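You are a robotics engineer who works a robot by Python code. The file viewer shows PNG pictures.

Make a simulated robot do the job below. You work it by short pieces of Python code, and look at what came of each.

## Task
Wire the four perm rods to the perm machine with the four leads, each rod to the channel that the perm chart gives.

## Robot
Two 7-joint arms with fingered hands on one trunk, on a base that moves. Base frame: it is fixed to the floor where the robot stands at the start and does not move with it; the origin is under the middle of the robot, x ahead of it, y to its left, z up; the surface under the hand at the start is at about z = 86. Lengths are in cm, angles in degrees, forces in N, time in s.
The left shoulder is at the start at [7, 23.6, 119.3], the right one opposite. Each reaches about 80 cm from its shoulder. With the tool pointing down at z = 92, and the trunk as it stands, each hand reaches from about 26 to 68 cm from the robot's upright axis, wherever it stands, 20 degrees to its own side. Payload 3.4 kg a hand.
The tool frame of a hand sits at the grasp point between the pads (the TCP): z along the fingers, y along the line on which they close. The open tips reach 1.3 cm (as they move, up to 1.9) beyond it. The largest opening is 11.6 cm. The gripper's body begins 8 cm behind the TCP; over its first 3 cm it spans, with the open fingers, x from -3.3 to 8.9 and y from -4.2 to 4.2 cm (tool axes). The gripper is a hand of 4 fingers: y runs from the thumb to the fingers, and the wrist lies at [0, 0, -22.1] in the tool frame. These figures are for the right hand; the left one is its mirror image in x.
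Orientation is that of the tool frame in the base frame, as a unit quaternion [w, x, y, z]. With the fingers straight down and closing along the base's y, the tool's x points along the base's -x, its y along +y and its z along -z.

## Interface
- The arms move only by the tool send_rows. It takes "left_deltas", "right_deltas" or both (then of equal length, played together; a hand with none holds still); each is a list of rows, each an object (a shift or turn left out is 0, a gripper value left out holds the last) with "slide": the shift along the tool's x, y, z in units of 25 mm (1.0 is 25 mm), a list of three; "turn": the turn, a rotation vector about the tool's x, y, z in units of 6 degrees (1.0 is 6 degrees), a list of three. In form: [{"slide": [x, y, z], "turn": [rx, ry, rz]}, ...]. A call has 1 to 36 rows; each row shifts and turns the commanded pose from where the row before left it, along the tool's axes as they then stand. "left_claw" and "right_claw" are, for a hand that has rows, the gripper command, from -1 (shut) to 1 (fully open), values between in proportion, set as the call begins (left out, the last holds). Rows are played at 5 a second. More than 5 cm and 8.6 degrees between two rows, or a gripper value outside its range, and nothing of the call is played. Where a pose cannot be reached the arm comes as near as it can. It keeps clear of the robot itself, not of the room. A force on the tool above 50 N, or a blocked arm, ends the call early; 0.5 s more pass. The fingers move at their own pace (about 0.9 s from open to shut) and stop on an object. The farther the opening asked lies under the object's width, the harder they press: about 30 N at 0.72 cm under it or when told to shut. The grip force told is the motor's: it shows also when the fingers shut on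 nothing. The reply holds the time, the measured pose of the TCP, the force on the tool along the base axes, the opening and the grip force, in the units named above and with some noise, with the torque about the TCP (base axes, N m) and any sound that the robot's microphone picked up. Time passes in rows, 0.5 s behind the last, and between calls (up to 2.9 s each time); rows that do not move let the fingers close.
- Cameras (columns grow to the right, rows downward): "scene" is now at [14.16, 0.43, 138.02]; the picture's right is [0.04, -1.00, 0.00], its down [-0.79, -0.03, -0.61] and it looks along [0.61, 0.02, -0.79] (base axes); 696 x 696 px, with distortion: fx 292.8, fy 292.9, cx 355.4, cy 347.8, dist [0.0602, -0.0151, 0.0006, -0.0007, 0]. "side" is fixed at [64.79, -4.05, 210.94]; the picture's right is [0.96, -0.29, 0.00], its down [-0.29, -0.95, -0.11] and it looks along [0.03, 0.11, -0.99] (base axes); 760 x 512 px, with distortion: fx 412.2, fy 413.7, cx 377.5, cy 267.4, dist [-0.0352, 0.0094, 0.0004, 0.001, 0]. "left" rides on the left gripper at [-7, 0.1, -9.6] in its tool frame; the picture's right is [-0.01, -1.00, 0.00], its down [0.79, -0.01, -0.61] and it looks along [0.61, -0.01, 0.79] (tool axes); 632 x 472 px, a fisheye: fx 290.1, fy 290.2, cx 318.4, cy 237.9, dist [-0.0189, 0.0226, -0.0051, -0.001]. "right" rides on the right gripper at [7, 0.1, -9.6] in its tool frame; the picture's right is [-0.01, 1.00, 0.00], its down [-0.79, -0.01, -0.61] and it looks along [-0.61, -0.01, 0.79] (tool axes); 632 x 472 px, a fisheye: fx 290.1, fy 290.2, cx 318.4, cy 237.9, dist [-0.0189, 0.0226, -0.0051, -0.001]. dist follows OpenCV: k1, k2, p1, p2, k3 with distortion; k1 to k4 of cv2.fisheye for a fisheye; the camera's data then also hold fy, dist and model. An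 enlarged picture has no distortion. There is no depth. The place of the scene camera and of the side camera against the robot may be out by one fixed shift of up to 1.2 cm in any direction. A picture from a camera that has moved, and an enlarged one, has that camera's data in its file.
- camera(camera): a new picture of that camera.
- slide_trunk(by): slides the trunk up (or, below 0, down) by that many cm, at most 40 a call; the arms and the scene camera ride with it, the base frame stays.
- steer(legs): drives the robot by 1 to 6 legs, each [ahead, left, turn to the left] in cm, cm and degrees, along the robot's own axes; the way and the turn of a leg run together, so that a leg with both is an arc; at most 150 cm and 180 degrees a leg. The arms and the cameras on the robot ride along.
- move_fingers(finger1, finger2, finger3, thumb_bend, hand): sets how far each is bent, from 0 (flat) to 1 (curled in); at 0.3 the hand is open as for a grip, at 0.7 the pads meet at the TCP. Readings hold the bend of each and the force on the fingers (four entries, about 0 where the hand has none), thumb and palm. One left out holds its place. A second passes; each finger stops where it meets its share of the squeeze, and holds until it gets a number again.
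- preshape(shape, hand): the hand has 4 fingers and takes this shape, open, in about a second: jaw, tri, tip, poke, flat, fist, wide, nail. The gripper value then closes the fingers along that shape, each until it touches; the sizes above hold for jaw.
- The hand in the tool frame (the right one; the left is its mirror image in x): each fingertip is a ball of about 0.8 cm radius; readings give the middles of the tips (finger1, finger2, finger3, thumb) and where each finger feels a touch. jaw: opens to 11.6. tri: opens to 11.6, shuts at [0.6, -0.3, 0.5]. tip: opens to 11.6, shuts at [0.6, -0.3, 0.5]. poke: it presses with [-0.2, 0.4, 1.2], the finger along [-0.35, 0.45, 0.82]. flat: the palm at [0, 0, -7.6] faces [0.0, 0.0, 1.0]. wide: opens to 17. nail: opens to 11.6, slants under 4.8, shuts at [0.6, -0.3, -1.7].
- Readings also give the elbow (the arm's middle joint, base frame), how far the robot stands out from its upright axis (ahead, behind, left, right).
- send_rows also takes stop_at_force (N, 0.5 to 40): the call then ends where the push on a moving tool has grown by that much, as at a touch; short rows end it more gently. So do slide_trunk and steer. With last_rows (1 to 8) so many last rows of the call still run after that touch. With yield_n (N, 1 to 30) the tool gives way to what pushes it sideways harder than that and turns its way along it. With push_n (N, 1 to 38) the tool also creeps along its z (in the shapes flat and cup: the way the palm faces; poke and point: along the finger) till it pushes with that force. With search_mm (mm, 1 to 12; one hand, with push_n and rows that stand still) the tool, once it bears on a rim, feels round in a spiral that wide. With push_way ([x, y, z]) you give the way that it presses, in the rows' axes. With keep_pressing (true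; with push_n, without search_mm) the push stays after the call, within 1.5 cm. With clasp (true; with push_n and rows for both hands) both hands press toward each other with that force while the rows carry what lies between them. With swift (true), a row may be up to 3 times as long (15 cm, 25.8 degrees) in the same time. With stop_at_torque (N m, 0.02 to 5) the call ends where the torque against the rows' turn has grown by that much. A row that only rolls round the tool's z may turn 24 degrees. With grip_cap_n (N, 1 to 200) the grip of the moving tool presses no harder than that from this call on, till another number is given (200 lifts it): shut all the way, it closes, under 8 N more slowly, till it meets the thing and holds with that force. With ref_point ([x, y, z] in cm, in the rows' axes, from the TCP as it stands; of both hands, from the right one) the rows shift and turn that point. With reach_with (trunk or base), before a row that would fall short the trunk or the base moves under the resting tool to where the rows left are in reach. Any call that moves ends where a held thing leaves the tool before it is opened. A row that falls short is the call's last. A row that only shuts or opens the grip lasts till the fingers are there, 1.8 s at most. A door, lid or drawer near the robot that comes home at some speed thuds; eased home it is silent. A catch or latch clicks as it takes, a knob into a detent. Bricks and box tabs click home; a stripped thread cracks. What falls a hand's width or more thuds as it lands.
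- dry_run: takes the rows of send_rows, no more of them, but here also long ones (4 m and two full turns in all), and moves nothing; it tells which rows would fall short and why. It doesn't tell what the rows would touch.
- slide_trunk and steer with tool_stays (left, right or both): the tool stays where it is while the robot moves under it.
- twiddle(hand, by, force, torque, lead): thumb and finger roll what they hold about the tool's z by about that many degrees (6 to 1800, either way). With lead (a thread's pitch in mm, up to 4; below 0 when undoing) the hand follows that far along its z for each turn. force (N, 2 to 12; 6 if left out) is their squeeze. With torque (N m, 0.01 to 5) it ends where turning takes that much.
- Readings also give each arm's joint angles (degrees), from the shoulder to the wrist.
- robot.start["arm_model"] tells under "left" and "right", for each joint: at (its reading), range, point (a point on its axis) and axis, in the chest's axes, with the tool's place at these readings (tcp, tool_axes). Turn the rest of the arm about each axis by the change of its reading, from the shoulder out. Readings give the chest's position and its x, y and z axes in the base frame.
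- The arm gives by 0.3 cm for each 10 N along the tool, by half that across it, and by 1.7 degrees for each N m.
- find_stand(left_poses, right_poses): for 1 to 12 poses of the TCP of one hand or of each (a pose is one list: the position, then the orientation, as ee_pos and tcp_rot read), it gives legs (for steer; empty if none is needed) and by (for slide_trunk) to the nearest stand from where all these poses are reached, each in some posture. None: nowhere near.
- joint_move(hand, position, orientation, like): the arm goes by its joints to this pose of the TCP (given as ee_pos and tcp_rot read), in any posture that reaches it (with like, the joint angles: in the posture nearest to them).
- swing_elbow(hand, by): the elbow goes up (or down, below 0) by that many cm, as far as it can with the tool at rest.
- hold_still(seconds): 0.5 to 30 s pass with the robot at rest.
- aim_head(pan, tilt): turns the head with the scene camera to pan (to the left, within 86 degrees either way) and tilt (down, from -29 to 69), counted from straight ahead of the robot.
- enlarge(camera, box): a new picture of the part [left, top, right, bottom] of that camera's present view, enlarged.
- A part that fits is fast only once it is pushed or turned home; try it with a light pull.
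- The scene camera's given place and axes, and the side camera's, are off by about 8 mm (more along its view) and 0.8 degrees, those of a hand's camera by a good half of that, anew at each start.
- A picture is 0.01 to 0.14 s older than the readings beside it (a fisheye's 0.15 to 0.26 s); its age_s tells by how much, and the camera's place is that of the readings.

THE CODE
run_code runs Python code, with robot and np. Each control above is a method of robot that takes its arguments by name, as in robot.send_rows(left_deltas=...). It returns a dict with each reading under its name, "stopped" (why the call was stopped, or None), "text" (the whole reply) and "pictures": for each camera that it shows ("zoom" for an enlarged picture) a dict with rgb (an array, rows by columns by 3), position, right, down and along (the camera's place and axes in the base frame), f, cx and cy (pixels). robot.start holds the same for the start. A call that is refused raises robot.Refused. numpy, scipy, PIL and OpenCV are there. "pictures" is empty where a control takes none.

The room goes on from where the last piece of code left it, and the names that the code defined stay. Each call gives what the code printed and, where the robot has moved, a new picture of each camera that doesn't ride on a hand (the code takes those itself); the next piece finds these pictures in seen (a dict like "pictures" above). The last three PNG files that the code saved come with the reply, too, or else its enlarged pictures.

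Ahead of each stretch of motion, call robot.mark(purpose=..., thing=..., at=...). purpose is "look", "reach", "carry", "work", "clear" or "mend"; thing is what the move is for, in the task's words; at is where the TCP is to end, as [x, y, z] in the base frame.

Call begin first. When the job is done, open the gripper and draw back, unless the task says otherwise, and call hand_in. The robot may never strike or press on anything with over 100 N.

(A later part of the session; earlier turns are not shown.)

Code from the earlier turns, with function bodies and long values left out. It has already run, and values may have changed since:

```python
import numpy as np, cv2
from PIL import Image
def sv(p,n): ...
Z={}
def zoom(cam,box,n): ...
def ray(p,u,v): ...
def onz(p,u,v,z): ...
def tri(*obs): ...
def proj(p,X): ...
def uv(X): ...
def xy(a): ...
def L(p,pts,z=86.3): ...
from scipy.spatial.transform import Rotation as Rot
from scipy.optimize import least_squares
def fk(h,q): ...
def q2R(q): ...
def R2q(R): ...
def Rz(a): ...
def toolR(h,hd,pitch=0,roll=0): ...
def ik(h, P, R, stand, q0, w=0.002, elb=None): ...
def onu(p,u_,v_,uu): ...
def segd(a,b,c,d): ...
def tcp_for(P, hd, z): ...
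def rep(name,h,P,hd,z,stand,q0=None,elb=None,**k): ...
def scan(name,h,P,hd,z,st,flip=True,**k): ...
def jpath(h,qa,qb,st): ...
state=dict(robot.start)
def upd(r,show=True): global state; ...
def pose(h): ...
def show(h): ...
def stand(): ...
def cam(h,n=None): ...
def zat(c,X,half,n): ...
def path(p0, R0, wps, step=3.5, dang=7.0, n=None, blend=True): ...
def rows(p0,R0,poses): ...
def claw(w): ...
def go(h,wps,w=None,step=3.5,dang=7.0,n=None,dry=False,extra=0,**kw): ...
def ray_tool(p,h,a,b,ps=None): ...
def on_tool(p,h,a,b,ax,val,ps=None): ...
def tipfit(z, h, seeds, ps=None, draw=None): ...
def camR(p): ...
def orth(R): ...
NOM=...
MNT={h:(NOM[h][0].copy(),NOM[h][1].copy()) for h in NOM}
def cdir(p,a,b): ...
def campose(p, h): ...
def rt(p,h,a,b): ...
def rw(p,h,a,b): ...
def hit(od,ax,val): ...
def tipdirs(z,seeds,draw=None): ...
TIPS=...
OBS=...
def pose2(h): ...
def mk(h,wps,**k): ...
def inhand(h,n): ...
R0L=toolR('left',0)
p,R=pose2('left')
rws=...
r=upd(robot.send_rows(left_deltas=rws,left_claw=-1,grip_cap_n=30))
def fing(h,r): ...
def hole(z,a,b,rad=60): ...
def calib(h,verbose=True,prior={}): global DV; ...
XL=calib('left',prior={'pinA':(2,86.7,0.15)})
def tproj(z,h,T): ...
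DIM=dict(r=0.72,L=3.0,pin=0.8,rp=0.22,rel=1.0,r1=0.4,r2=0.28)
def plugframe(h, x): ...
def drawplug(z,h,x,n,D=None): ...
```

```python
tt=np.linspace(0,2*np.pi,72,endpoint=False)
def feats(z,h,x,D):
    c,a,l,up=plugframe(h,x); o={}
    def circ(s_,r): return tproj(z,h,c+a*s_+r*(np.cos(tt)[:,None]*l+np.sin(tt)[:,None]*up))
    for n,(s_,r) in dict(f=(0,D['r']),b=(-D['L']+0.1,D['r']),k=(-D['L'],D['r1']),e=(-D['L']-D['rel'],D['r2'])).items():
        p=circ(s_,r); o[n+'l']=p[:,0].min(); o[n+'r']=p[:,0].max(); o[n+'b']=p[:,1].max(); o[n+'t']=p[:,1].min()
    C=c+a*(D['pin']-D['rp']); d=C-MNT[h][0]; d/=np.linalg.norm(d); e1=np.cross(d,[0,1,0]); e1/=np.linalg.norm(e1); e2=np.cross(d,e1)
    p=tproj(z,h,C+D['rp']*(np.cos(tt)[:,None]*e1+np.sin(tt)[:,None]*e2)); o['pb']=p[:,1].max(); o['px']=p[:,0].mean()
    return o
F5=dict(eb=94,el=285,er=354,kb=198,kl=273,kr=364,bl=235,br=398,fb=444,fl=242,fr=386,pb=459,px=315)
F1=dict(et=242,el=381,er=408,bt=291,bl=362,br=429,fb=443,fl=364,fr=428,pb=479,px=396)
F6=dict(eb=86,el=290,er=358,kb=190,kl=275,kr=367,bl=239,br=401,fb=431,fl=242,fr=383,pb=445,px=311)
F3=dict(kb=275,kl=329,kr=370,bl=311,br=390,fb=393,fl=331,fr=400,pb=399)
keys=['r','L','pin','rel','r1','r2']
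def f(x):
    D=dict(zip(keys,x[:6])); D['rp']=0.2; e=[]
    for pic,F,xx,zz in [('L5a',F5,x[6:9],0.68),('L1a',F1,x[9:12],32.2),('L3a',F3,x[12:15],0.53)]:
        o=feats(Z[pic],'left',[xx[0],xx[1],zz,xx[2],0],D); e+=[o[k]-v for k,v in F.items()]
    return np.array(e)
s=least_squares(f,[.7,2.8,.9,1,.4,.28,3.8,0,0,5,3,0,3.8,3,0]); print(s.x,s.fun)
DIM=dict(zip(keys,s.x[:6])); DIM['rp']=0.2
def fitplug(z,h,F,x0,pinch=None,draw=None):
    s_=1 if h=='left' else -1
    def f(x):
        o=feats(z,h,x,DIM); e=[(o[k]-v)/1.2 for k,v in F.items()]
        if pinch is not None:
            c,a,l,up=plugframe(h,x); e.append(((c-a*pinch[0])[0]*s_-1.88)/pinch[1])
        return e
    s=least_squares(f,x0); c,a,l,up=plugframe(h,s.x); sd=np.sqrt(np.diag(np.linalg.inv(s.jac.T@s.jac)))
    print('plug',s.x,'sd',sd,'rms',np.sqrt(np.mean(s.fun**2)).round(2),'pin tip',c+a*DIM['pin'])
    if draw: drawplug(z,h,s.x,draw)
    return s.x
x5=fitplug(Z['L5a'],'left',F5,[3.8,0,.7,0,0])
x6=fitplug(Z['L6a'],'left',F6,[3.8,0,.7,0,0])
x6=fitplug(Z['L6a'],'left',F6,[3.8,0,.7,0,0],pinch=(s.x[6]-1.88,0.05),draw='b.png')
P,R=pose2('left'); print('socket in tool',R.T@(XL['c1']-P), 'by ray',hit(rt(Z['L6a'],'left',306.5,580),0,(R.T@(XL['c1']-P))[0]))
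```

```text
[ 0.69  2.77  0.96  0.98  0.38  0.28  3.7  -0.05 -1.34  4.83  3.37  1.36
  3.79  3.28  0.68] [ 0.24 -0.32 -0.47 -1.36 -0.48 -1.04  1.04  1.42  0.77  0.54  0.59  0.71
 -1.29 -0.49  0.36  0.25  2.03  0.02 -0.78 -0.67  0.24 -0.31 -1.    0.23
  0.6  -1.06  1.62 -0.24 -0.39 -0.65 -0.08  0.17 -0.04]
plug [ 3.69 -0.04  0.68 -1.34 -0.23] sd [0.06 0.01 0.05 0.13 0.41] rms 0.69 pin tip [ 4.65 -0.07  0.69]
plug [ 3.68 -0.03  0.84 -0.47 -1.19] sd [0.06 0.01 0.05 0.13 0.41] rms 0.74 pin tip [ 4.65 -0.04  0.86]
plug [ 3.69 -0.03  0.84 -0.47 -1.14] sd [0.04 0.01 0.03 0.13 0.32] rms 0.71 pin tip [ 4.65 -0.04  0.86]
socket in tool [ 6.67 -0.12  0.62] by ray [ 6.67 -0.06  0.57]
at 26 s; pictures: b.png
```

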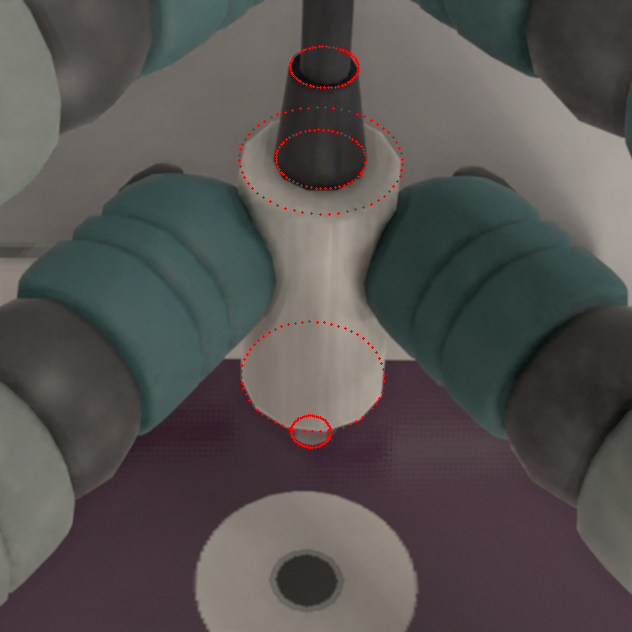

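```python
def seatpose(h,x,S_tool,P,R,gap,hd=0.1):
    c,a,l,up=plugframe(h,x); S=P+R@np.array(S_tool); n=np.array([np.cos(np.radians(hd)),np.sin(np.radians(hd)),0])
    aw=R@a; ax=np.cross(aw,n); Rn=Rot.from_rotvec(ax/max(np.linalg.norm(ax),1e-9)*np.arccos(np.clip(aw@n,-1,1))).as_matrix()@R
    return S-n*gap-Rn@c,Rn
def insert(h,x,S,force=10,over=0.35,hd=0.1):
    P,R=pose2(h); a=seatpose(h,x,S,P,R,1.5,hd); b=seatpose(h,x,S,P,R,-over,hd)
    robot.mark(purpose='work',thing='push the plug into its socket',at=xy(seatpose(h,x,S,P,R,0,hd)[0]).tolist())
    n0=max(2,int(np.ceil(np.linalg.norm(a[0]-P)/0.5)))
    ps=path(P,R,[a],n=n0)+[(a[0]+(b[0]-a[0])*k/8,b[1]) for k in range(1,9)]
    r=upd(robot.send_rows(**{h+'_deltas':rows(P,R,ps)},stop_at_force=force)); show(h); fing(h,r)
    print([l for l in r['text'].split('\n') if not l.startswith(('left','right','clock','trunk t','robot x','stands','chest','head pan'))])
    print('seat',seatpose(h,x,S,P,R,0,hd)[0],'now',pose2(h)[0])
    return r
r=insert('left',x6,[6.69,-0.06,0.59])
inhand('left','L7a'); zat('side',(65,28.7,92),22,'D7');
```

```text
t 28.4 stopped: None
left tcp [62.01 28.81 92.37] hd -0.6 pitch 1.2 z [ 0.02  0.   -1.  ] F [-6.96  0.14  2.7 ] w 0.39 grip 5.1 q [ 57.  59. -71.  66.  78. -74. -67.] elbow [ 34.  38. 123.]
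[[-1.97, 0.99, 0.43], [1.89, 0.9, 0.35], [1.92, -1.02, 0.47], [-1.98, -0.82, 0.45]] [0.0, 3.2, 4.4, 0.0, 0.0, 0.0] ['left_touch: [-, [1.88, 0.55, 0.83], [1.92, -0.74, 1.01], -]']
[]
seat [62.   28.72 92.3 ] now [62.01 28.84 92.38]
at 29 s; pictures: scene, side, L7a.png, D7.png
```

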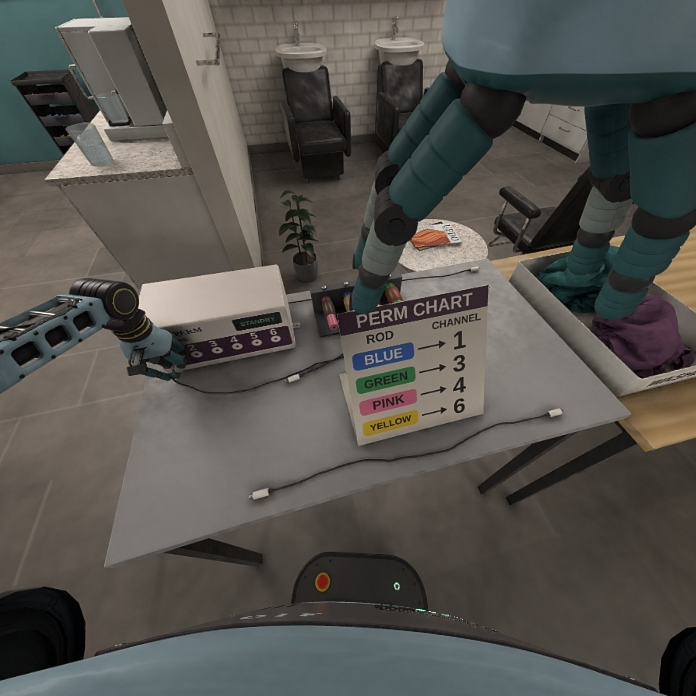

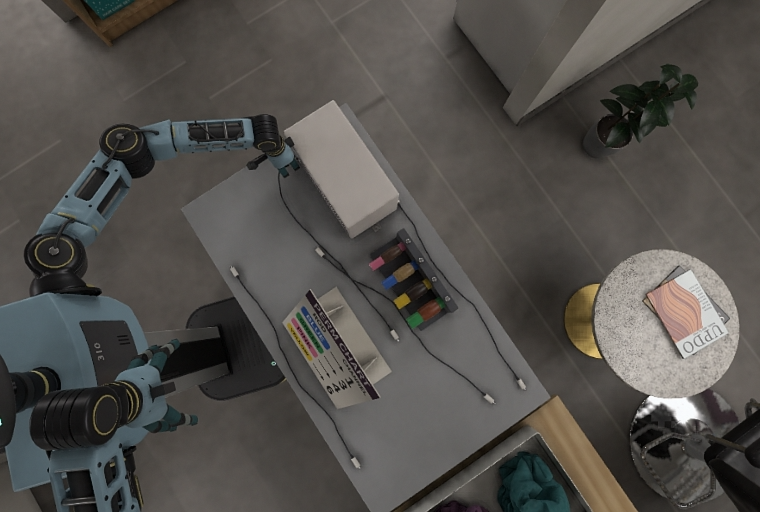

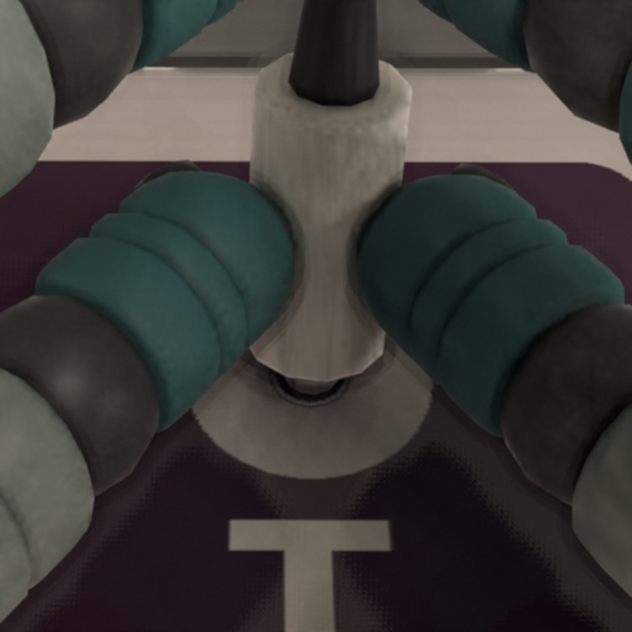

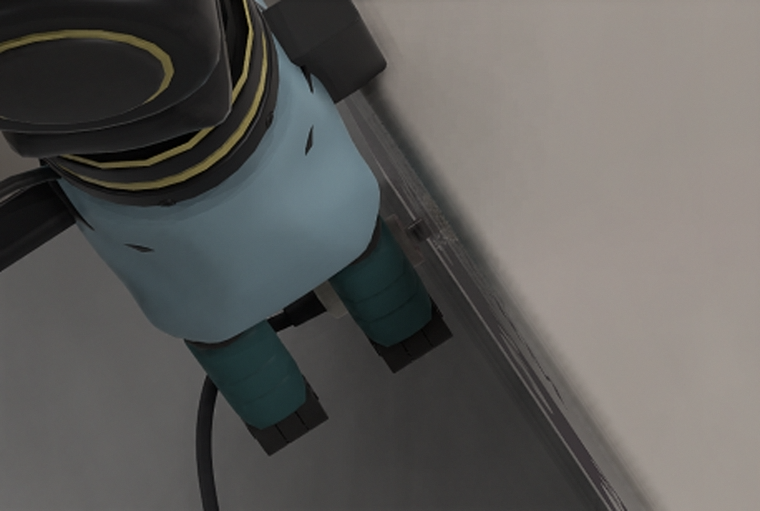

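```python
print(r['text'])
zoom('left',[270,190,390,330],'L7b'); cam('left','L7')
F7=dict(kb=105,kl=290,kr=380,bl=252,br=412,fb=382,fl=248,fr=386)
x7=fitplug(Z['L7a'],'left',F7,[3.3,0,1,0,0])
print('ring bottom',hit(rt(Z['L7a'],'left',308,405),0,3.7),'disc bottom',hit(rt(Z['L7a'],'left',310,478),0,3.7))
zat('scene',(63,28.7,95),35,'S7');
```

```text
clock: 28.4
left_ee_pos: [50.88, 45.68, 92.37]
left_tcp_rot: [-0.002, 0.99, 0.143, 0.01]
left_wrist_force: [-6.7, -1.9, 2.7]
left_wrist_torque: [0.02, 0.01, 0.04]
left_width: 0.39
left_grip_force: 5.1
left_shape: jaw
left_bend: [0.69, 0.69, 0.68, 0.71]
left_finger forces: [0.0, 3.2, 4.4, 0.0, 0.0, 0.0]
left_fingertips: [[-1.97, 0.99, 0.43], [1.89, 0.9, 0.35], [1.92, -1.02, 0.47], [-1.98, -0.82, 0.45]]
left_touch: [-, [1.88, 0.55, 0.83], [1.92, -0.74, 1.01], -]
left_joint angles: [56.8, 59.0, -70.8, 66.4, 78.0, -73.5, -67.2]
left_elbow: [21.25, 45.78, 123.23]
right_ee_pos: [27.8, -5.98, 139.63]
right_tcp_rot: [0.0, 0.0, 1.0, 0.0]
right_wrist_force: [-0.2, 0.3, 0.4]
right_wrist_torque: [0.01, -0.01, -0.01]
right_width: 11.57
right_grip_force: 0.1
right_shape: jaw
right_bend: [0.3, 0.3, 0.3, 0.3]
right_finger forces: [0.1, 0.1, 0.0, 0.0, 0.1, 0.0]
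right_fingertips: [[1.95, 6.6, 0.48], [-1.93, 6.61, 0.46], [-1.89, -6.59, 0.49], [1.96, -6.63, 0.52]]
right_joint angles: [146.9, 28.9, -91.4, 102.6, -34.8, 102.9, 169.8]
right_elbow: [20.87, -34.33, 152.75]
left joints allow a turn about the tool's z of: [100.0, -240.0]
trunk travel left (down, up): [-82.0, 12.0]
robot x, y, heading: [0.07, 0.14, 0.1]
stands out: [55.0, 26.3, 52.6, 40.1]
chest position: [0.08, 0.06, 131.47]
chest axes: [[1.0, 0.0002, -0.0004], [-0.0002, 1.0, -0.0004], [0.0004, 0.0004, 1.0]]
head pan, tilt: [2.3, 52.0]
plug [ 3.35 -0.06  1.05  1.29  7.86] sd [0.06 0.01 0.05 0.21 0.92] rms 1.43 pin tip [ 4.3  -0.04  0.91]
ring bottom [3.7  0.02 0.46] disc bottom [ 3.7   0.02 -0.39]
at 30 s; pictures: L7b.png, L7.png, S7.png
```

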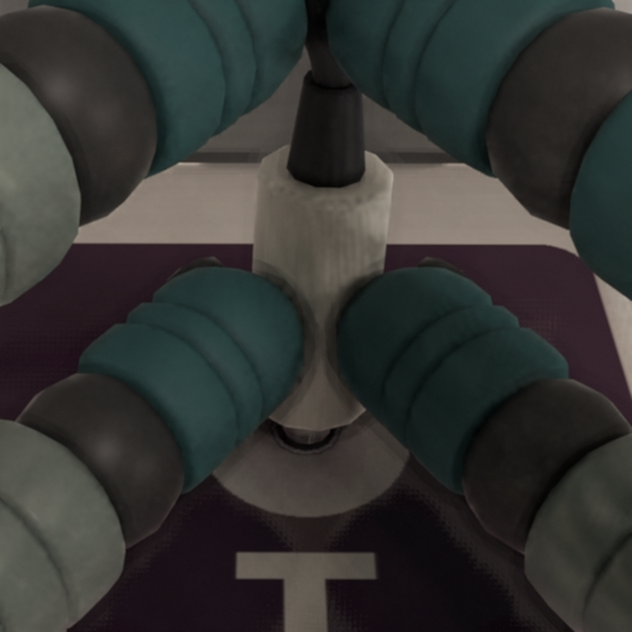

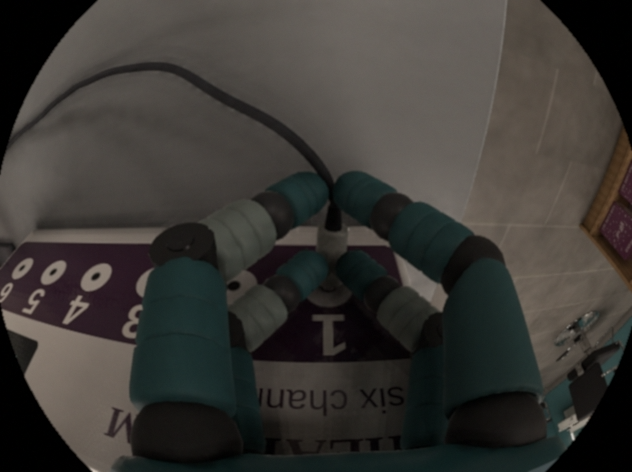

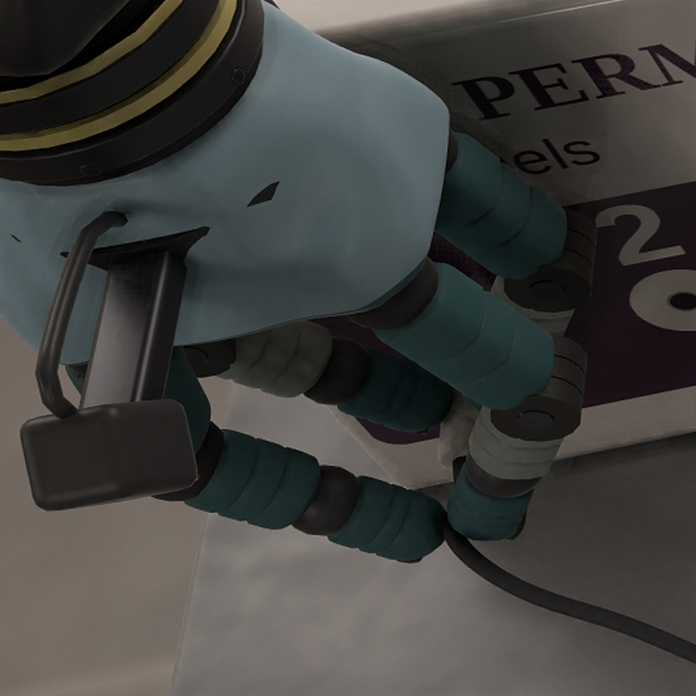

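```python
def wrow(h,d,R=None):
    R=pose(h)[1] if R is None else R; return {'slide':(R.T@np.array(d,float)/2.5).tolist()}
robot.mark(purpose='mend',thing='regrip the first plug on its axis',at=xy([61.57,28.75,91.85]).tolist())
r=upd(robot.send_rows(left_deltas=[{},wrow('left',[-0.4,0,-0.1]),wrow('left',[-0.38,0,-0.37])],left_claw=claw(2.0))); show('left'); fing('left',r)
inhand('left','L8a');
```

```text
t 32.0 stopped: None
left tcp [61.44 28.69 91.85] hd -0.6 pitch 1.3 z [ 0.02  0.   -1.  ] F [-0.96 -0.75  0.1 ] w 1.84 grip 0.0 q [ 56.  61. -71.  69.  78. -72. -66.] elbow [ 33.  38. 123.]
[[-1.87, 1.75, 0.52], [2.01, 1.75, 0.45], [1.94, -1.86, 0.46], [-1.85, -1.87, 0.5]] [0.0, 0.0, 0.0, 0.0, 0.0, 0.1] []
at 32 s; pictures: scene, side, L8a.png
```

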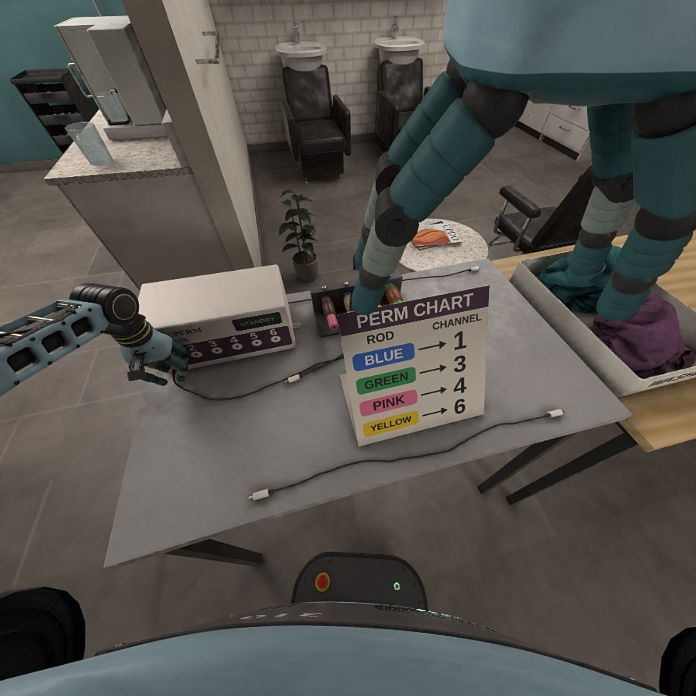

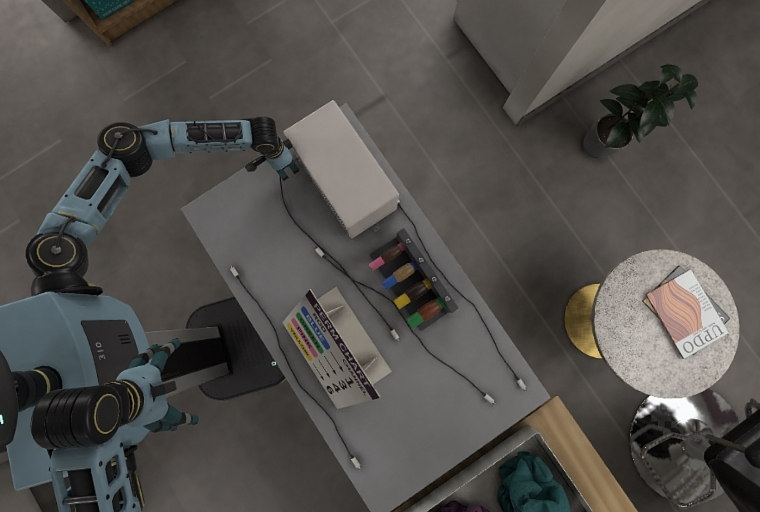

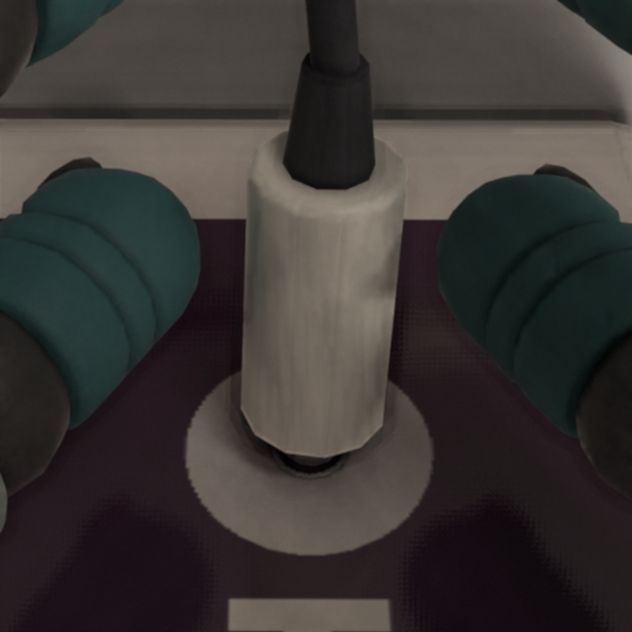

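```python
F8=dict(eb=73,el=301,er=370,kb=189,kl=283,kr=375,bl=247,br=408,fb=458,fl=241,fr=386)
x8=fitplug(Z['L8a'],'left',F8,[3.8,0,.5,0,0])
c,a,l,up=plugframe('left',x8); print('axis at pinch',c-a*(c[0]-1.88))
def discfit(z,h,pts,rad,n_tool):
    # circle of radius rad on plane with normal n (tool frame); pts on its outline
    def f(c):
        e=[]
        for a,b in pts:
            o,d=rt(z,h,a,b); X=o+d*((c-o)@n_tool)/(d@n_tool); e.append(np.linalg.norm(X-c)-rad)
        return e
    s=least_squares(f,[4.*(1 if h=='left' else -1),0,0.5]); return s.x,np.abs(s.fun).max().round(3)
def discedge(z,cx,cy,rx,ry,angs):
    g=cv2.GaussianBlur(z['rgb'][...,1].astype(np.float32),(0,0),1.0); pts=[]
    for a in np.radians(angs):
        rr=np.linspace(0.8,1.2,100); xs=(cx+rx*rr*np.cos(a)).astype(np.float32); ys=(cy+ry*rr*np.sin(a)).astype(np.float32)
        pr=cv2.remap(g,xs[None],ys[None],cv2.INTER_LINEAR)[0]; k=np.argmin(np.gradient(pr)); pts.append((xs[k],ys[k]))
    return pts
e6=discedge(Z['L6a'],306,585,110,94,np.linspace(160,380,25)); 
Rr=Z['L6a']['ps'][1]; n6=Rr.T@np.array([1.,0,0])
print([discfit(Z['L6a'],'left',e6,rad,n6) for rad in (1.15,1.2,1.25)])
e8=discedge(Z['L8a'],309,455,123,100,np.linspace(-35,215,25)); n8=Z['L8a']['ps'][1].T@np.array([1.,0,0])
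print([discfit(Z['L8a'],'left',e8,rad,n8) for rad in (1.15,1.2,1.25)])
P,R=pose2('left'); print(R.T@(XL['c1']-P))
```

```text
plug [ 3.64 -0.03  0.41  0.98  6.6 ] sd [0.06 0.01 0.04 0.16 0.71] rms 1.35 pin tip [ 4.6  -0.01  0.29]
axis at pinch [ 1.89 -0.06  0.61]
[(array([-6.9 ,  0.49, -7.52]), np.float64(0.0)), (array([-6.9 ,  0.49, -7.47]), np.float64(0.0)), (array([-6.9 ,  0.49, -7.42]), np.float64(0.0))]
[(array([3.8 , 0.02, 0.04]), np.float64(0.014)), (array([4.27, 0.  , 0.42]), np.float64(0.014)), (array([ 4.73, -0.02,  0.8 ]), np.float64(0.015))]
[ 4.24 -0.08  0.42]
at 32 s; pictures: none, as the robot has not moved
```

```python
def handfor(h,cw,aw,xf=3.78,zf=0.42,roll_up=np.array([0,0,1.])):
    s=1 if h=='left' else -1; z=-(roll_up-aw*(aw@roll_up)); z/=np.linalg.norm(z); X=s*aw; R=np.c_[X,np.cross(z,X),z]
    return cw-R@np.array([s*xf,-0.03,zf]),R
P,R=pose2('left'); c,a,l,up=plugframe('left',x8)
Pn,Rn=handfor('left',P+R@c,R@a,zf=0.44); print(Pn-P)
r=upd(robot.send_rows(left_deltas=rows(P,R,path(P,R,[(Pn,Rn)],n=2))))
r=upd(robot.send_rows(left_deltas=[{},{}],left_claw=-1,grip_cap_n=200)); show('left'); fing('left',r)
inhand('left','L9a');
```

```text
[-0.16  0.07 -0.41]
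t 33.0 stopped: None
t 34.5 stopped: None
left tcp [61.27 28.88 91.59] hd -1.4 pitch 7.8 z [ 0.14 -0.01 -0.99] F [-0.13  0.25  1.  ] w 0.0 grip 30.2 q [ 52.  66. -71.  77.  75. -64. -62.] elbow [ 31.  40. 124.]
[[-1.88, 0.89, 0.58], [1.87, 1.06, 0.32], [1.98, -1.04, 0.51], [-1.85, -0.56, 0.58]] [0.0, 25.5, 25.7, 0.0, 0.1, 0.1] ['left_touch: [-, [1.83, 0.73, 0.48], [1.9, -0.76, 0.49], -]']
at 35 s; pictures: scene, side, L9a.png
```

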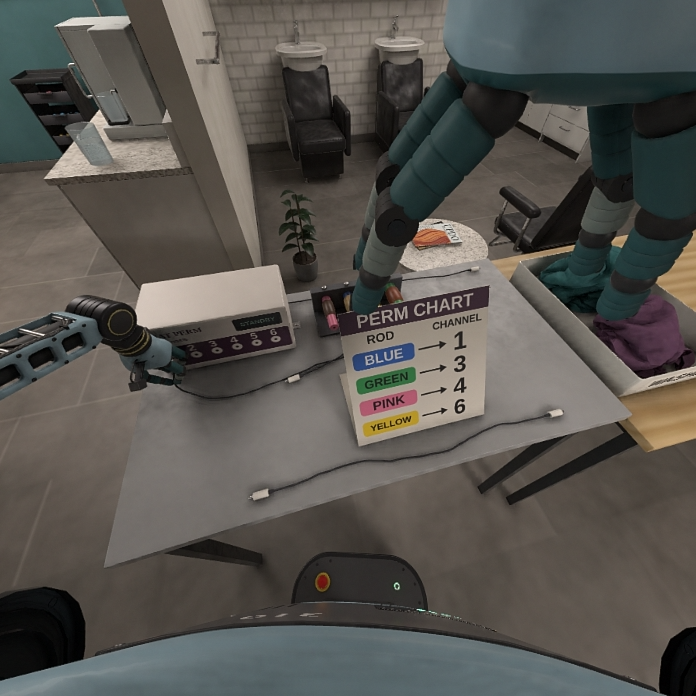

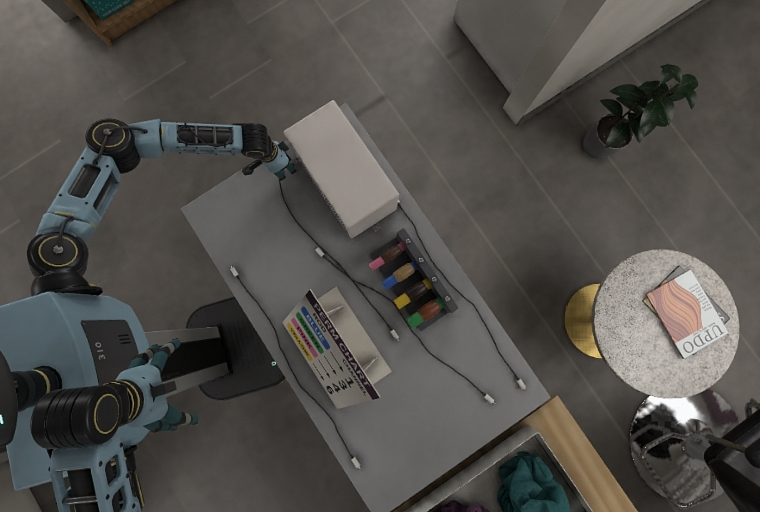

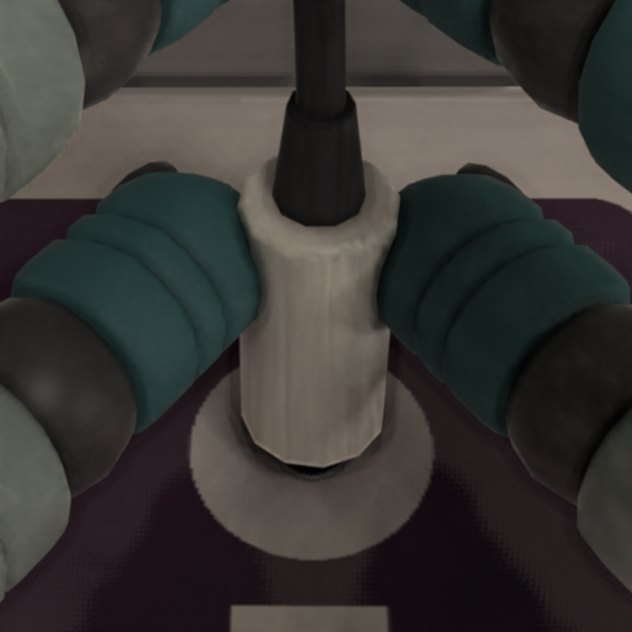

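```python
def discfit(z,h,pts,rad,n_tool,x0=None):
    def f(c):
        e=[]
        for a,b in pts:
            o,d=rt(z,h,a,b); X=o+d*((c-o)@n_tool)/(d@n_tool); e.append(np.linalg.norm(X-c)/rad-1)
        return e
    if x0 is None: x0=hit(rt(z,h,*np.mean(pts,axis=0)),2,0.5)
    s=least_squares(f,x0,bounds=(x0-3,x0+3)); return s.x,np.abs(s.fun).max().round(3)
F9=dict(eb=119,el=286,er=356,kb=226,kl=273,kr=366,bl=238,br=400,fb=467,fl=241,fr=385)
x9=fitplug(Z['L9a'],'left',F9,[3.8,0,.5,0,0])
e9=discedge(Z['L9a'],311,457,121,102,np.linspace(-30,210,25)); S9,er=discfit(Z['L9a'],'left',e9,1.2,Z['L9a']['ps'][1].T@np.array([1.,0,0])); print(S9,er)
P,R=pose2('left'); print(R.T@(XL['c1']-P))
c,a,l,up=plugframe('left',x9); gap=(R@(S9-c))[0]; print('gap',gap)
print(seatpose('left',x9,S9,P,R,0))
```

```text
plug [ 3.82 -0.03  0.52 -0.86 -0.42] sd [0.06 0.01 0.05 0.16 0.56] rms 1.21 pin tip [ 4.78 -0.05  0.52]
[ 4.42 -0.03  0.55] 0.008
[ 4.37 -0.04  0.65]
gap 0.603948676787622
(array([61.9, 28.8, 92.1]), array([[ 1.  , -0.01,  0.01],
       [-0.01, -1.  , -0.01],
       [ 0.01,  0.01, -1.  ]]))
at 35 s; pictures: none, as the robot has not moved
```

```python
def other(r): print([l for l in r['text'].split('\n') if not l.startswith(('left','right','clock','trunk t','robot x','stands','chest','head pan'))])
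a_=seatpose('left',x9,S9,P,R,0.6); b_=seatpose('left',x9,S9,P,R,-0.45)
robot.mark(purpose='work',thing='push the first plug home in channel 1',at=xy([61.9,28.8,92.1]).tolist())
ps=path(P,R,[a_],n=3)+[(a_[0]+(b_[0]-a_[0])*k/6,b_[1]) for k in range(1,7)]
r=upd(robot.send_rows(left_deltas=rows(P,R,ps),stop_at_force=20)); show('left'); fing('left',r); other(r)
inhand('left','L10a'); zat('side',(65,28.7,92),22,'D10');
```

```text
t 36.8 stopped: None
left tcp [61.93 28.8  92.04] hd -0.8 pitch 0.2 z [ 0. -0. -1.] F [-12.14   0.99  -0.5 ] w 0.0 grip 29.9 q [ 56.  58. -70.  64.  78. -74. -69.] elbow [ 34.  37. 123.]
[[-1.88, 0.89, 0.58], [1.87, 1.06, 0.32], [1.98, -1.04, 0.51], [-1.87, -0.57, 0.48]] [0.0, 26.9, 27.8, 0.0, 0.1, 0.0] ['left_touch: [-, [1.81, 0.68, 0.49], [1.83, -0.66, 0.44], -]']
['heard: snap']
at 37 s; pictures: scene, side, L10a.png, D10.png
```

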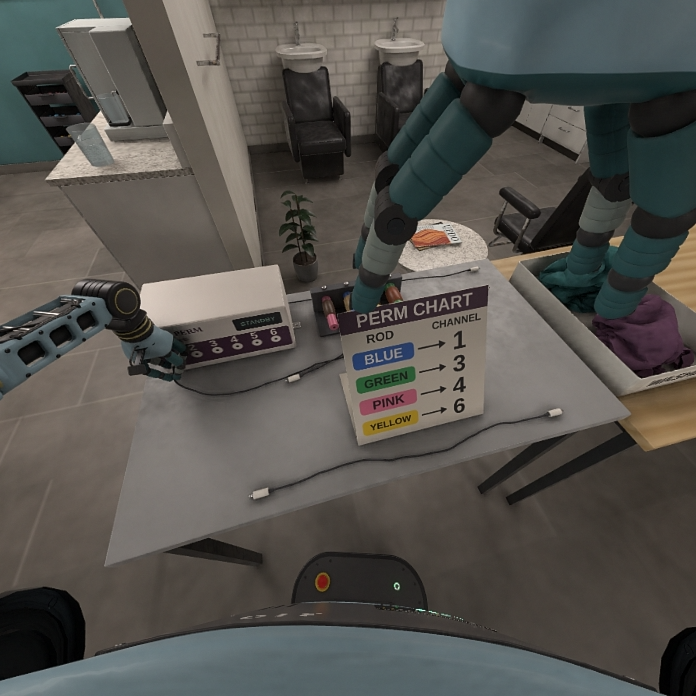

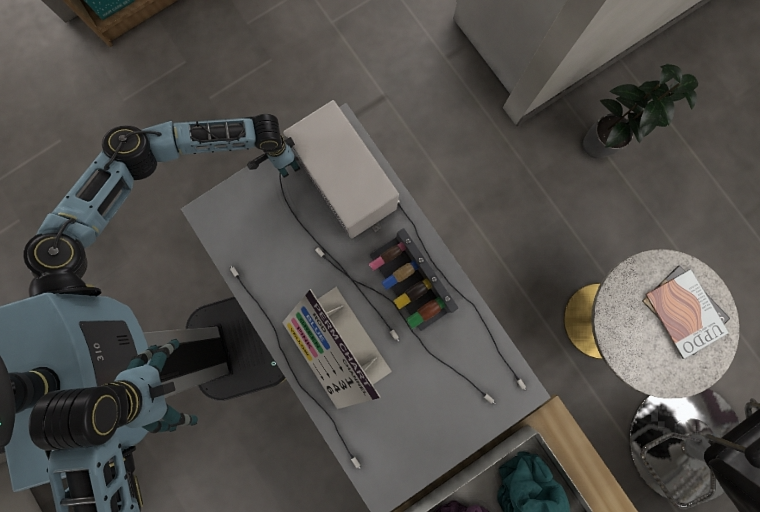

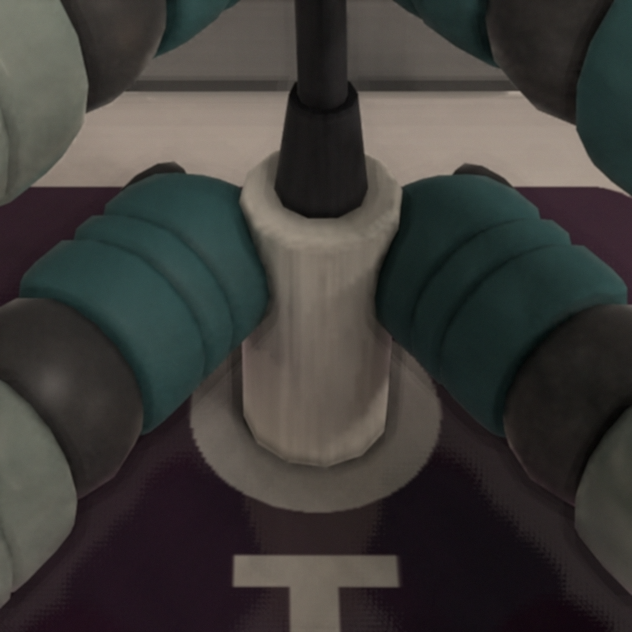

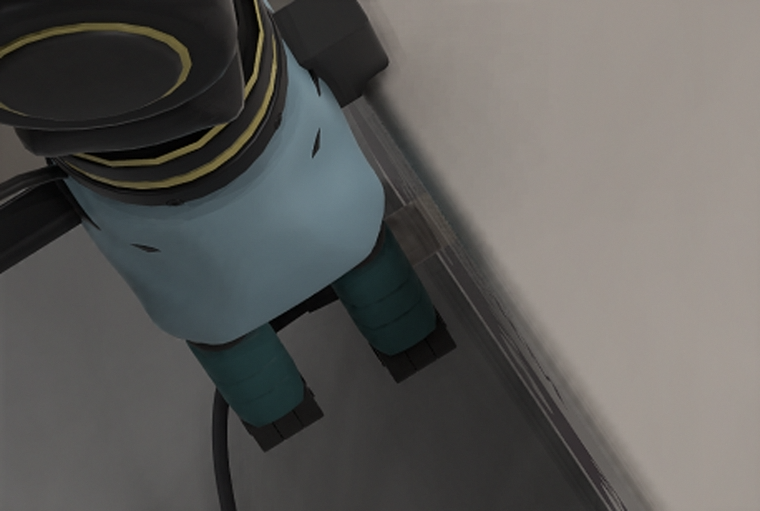

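```python
robot.mark(purpose='work',thing='light pull on the first plug',at=xy([61.8,28.8,92.05]).tolist())
r=upd(robot.send_rows(left_deltas=[wrow('left',[-0.3,0,0]),wrow('left',[-0.25,0,0]),{},{}])); show('left'); print(uv(state['left_mean force'])); other(r)
inhand('left','L11a'); zat('side',(56.5,-2,86.7),35,'D11'); zat('scene',(56.5,0,86.7),30,'S11');
```

```text
t 37.7 stopped: None
left tcp [61.87 28.8  92.03] hd -0.8 pitch 0.6 z [ 0.01  0.   -1.  ] F [-0.41  1.38  1.4 ] w 0.0 grip 29.3 q [ 56.  59. -70.  66.  78. -74. -68.] elbow [ 34.  38. 123.]
[-2.45  1.01  0.44]
[]
at 38 s; pictures: scene, side, L11a.png, D11.png, S11.png
```

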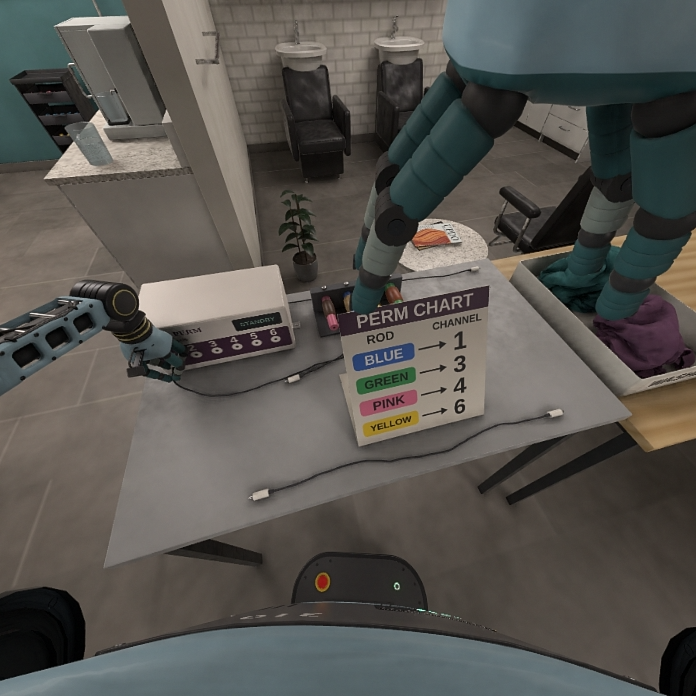

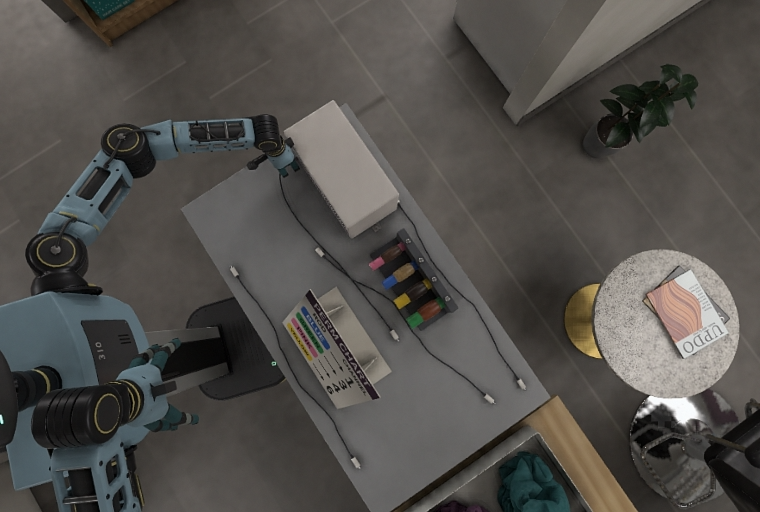

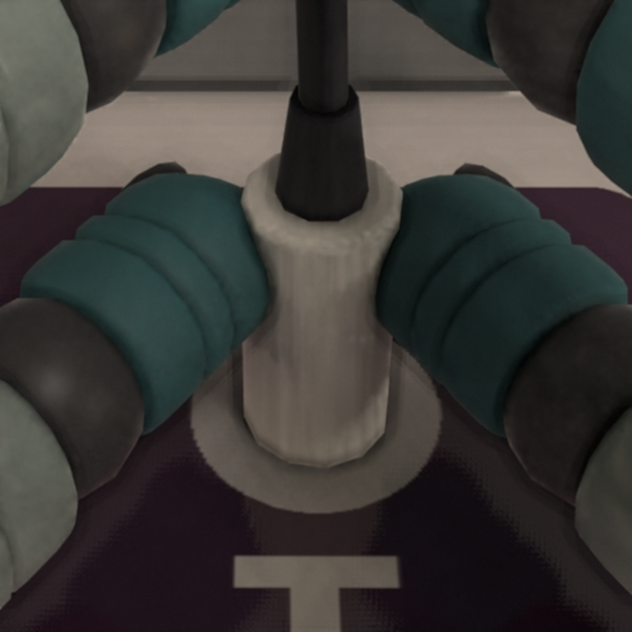

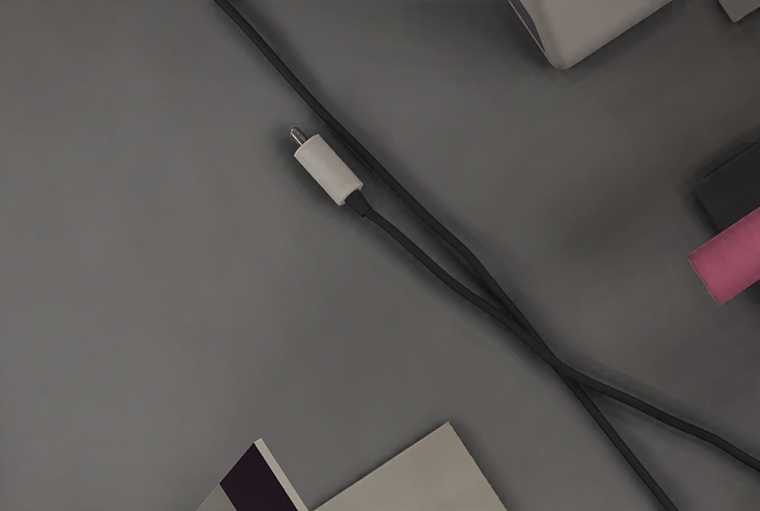

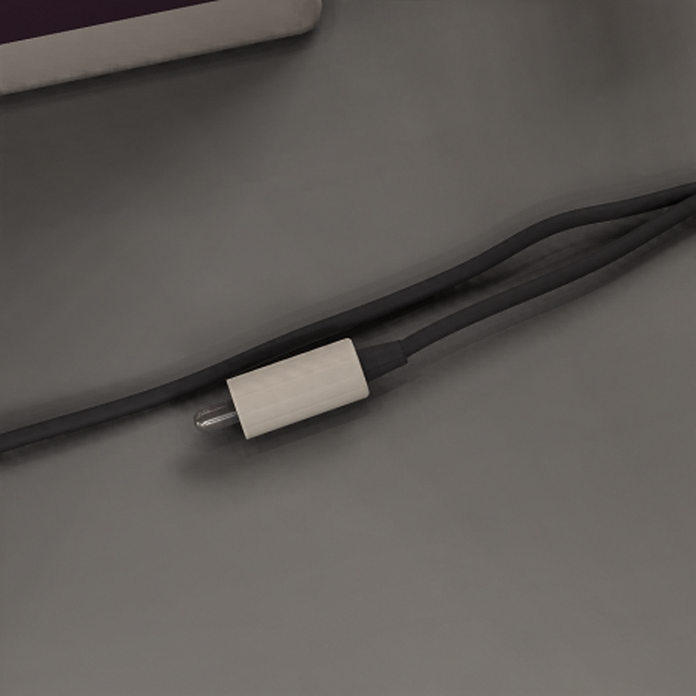

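```python
print('side A pin',uv(onz(Z['e'],358,77,86.74)),'true',XL['pinA'])
print('scene A pin',uv(onz(Z['g'],48,540,86.74)))
print('scene c1,c6',uv(onz(Z['g'],89,395,91.5)),uv(onz(Z['g'],600,302,91.5)),XL['c1'],XL['c6'])
print('B side',[uv(onz(Z['D11'],a,b,86.74)) for a,b in [(292,128),(307,144),(353,196),(367,212)]])
print('A cord',[uv(onz(Z['D11'],a,b,86.2)) for a,b in [(220,0),(270,52),(330,120),(400,190),(465,252),(520,318)]])
print('B scene',[uv(onz(Z['S11'],a,b,86.74)) for a,b in [(194,421),(237,408),(362,366)]])
```

```text
side A pin [62.24 32.85 86.74] true [61.45 32.44 86.76]
scene A pin [61.27 31.31 86.74]
scene c1,c6 [65.47 27.68 91.5 ] [65.73  3.97 91.5 ] [65.68 28.79 91.5 ] [65.73  4.79 91.51]
B side [array([56.18,  4.72, 86.74]), array([56.33,  3.81, 86.74]), array([56.74,  0.9 , 86.74]), array([56.86,  0.02, 86.74])]
A cord [array([56.58, 11.11, 86.2 ]), array([57.14,  8.07, 86.2 ]), array([57.67,  4.24, 86.2 ]), array([58.5 ,  0.13, 86.2 ]), array([59.33, -3.56, 86.2 ]), array([59.73, -7.15, 86.2 ])]
B scene [array([55.54,  3.63, 86.74]), array([55.63,  2.69, 86.74]), array([56.01, -0.09, 86.74])]
at 38 s; pictures: none, as the robot has not moved
```

```python
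r=upd(robot.send_rows(left_deltas=[wrow('left',[-0.18,0,0]),{},{}])); show('left'); print(uv(state['left_mean force'])); other(r)
RB=toolR('left',97.5); t=np.array([52.7,8.3,91.0])
robot.mark(purpose='reach',thing='second lead, machine end',at=xy(t).tolist())
P,R=pose2('left')
rws=[{}]+rows(P,R,path(P,R,[(P+[-1.0,0,2.5],R),([56.5,25,96],toolR('left',15)),([53,12,94],toolR('left',85)),(t,RB)],step=3.0,dang=7.5))
r=upd(robot.send_rows(left_deltas=rws,left_claw=claw(2.8))); show('left'); other(r)
cam('left','L12'); zat('left',(55.9,2.5,86.7),80,'L12a'); zat('scene',(63,28.7,91),25,'S12');
```

```text
t 38.4 stopped: None
left tcp [61.82 28.64 92.03] hd -0.8 pitch 0.7 z [ 0.01 -0.   -1.  ] F [4.65 1.19 0.4 ] w 0.0 grip 29.8 q [ 56.  59. -70.  67.  78. -74. -68.] elbow [ 33.  38. 123.]
[2.69 1.21 0.38]
[]
t 43.6 stopped: None
left tcp [52.6   8.32 91.12] hd 97.3 pitch -0.1 z [-0. -0. -1.] F [ 0.57  0.14 -0.1 ] w 2.8 grip 0.0 q [ 51.  46. -69.  92.  63. -82.  67.] elbow [ 35.  33. 119.]
[]
at 44 s; pictures: scene, side, L12.png, L12a.png, S12.png
```

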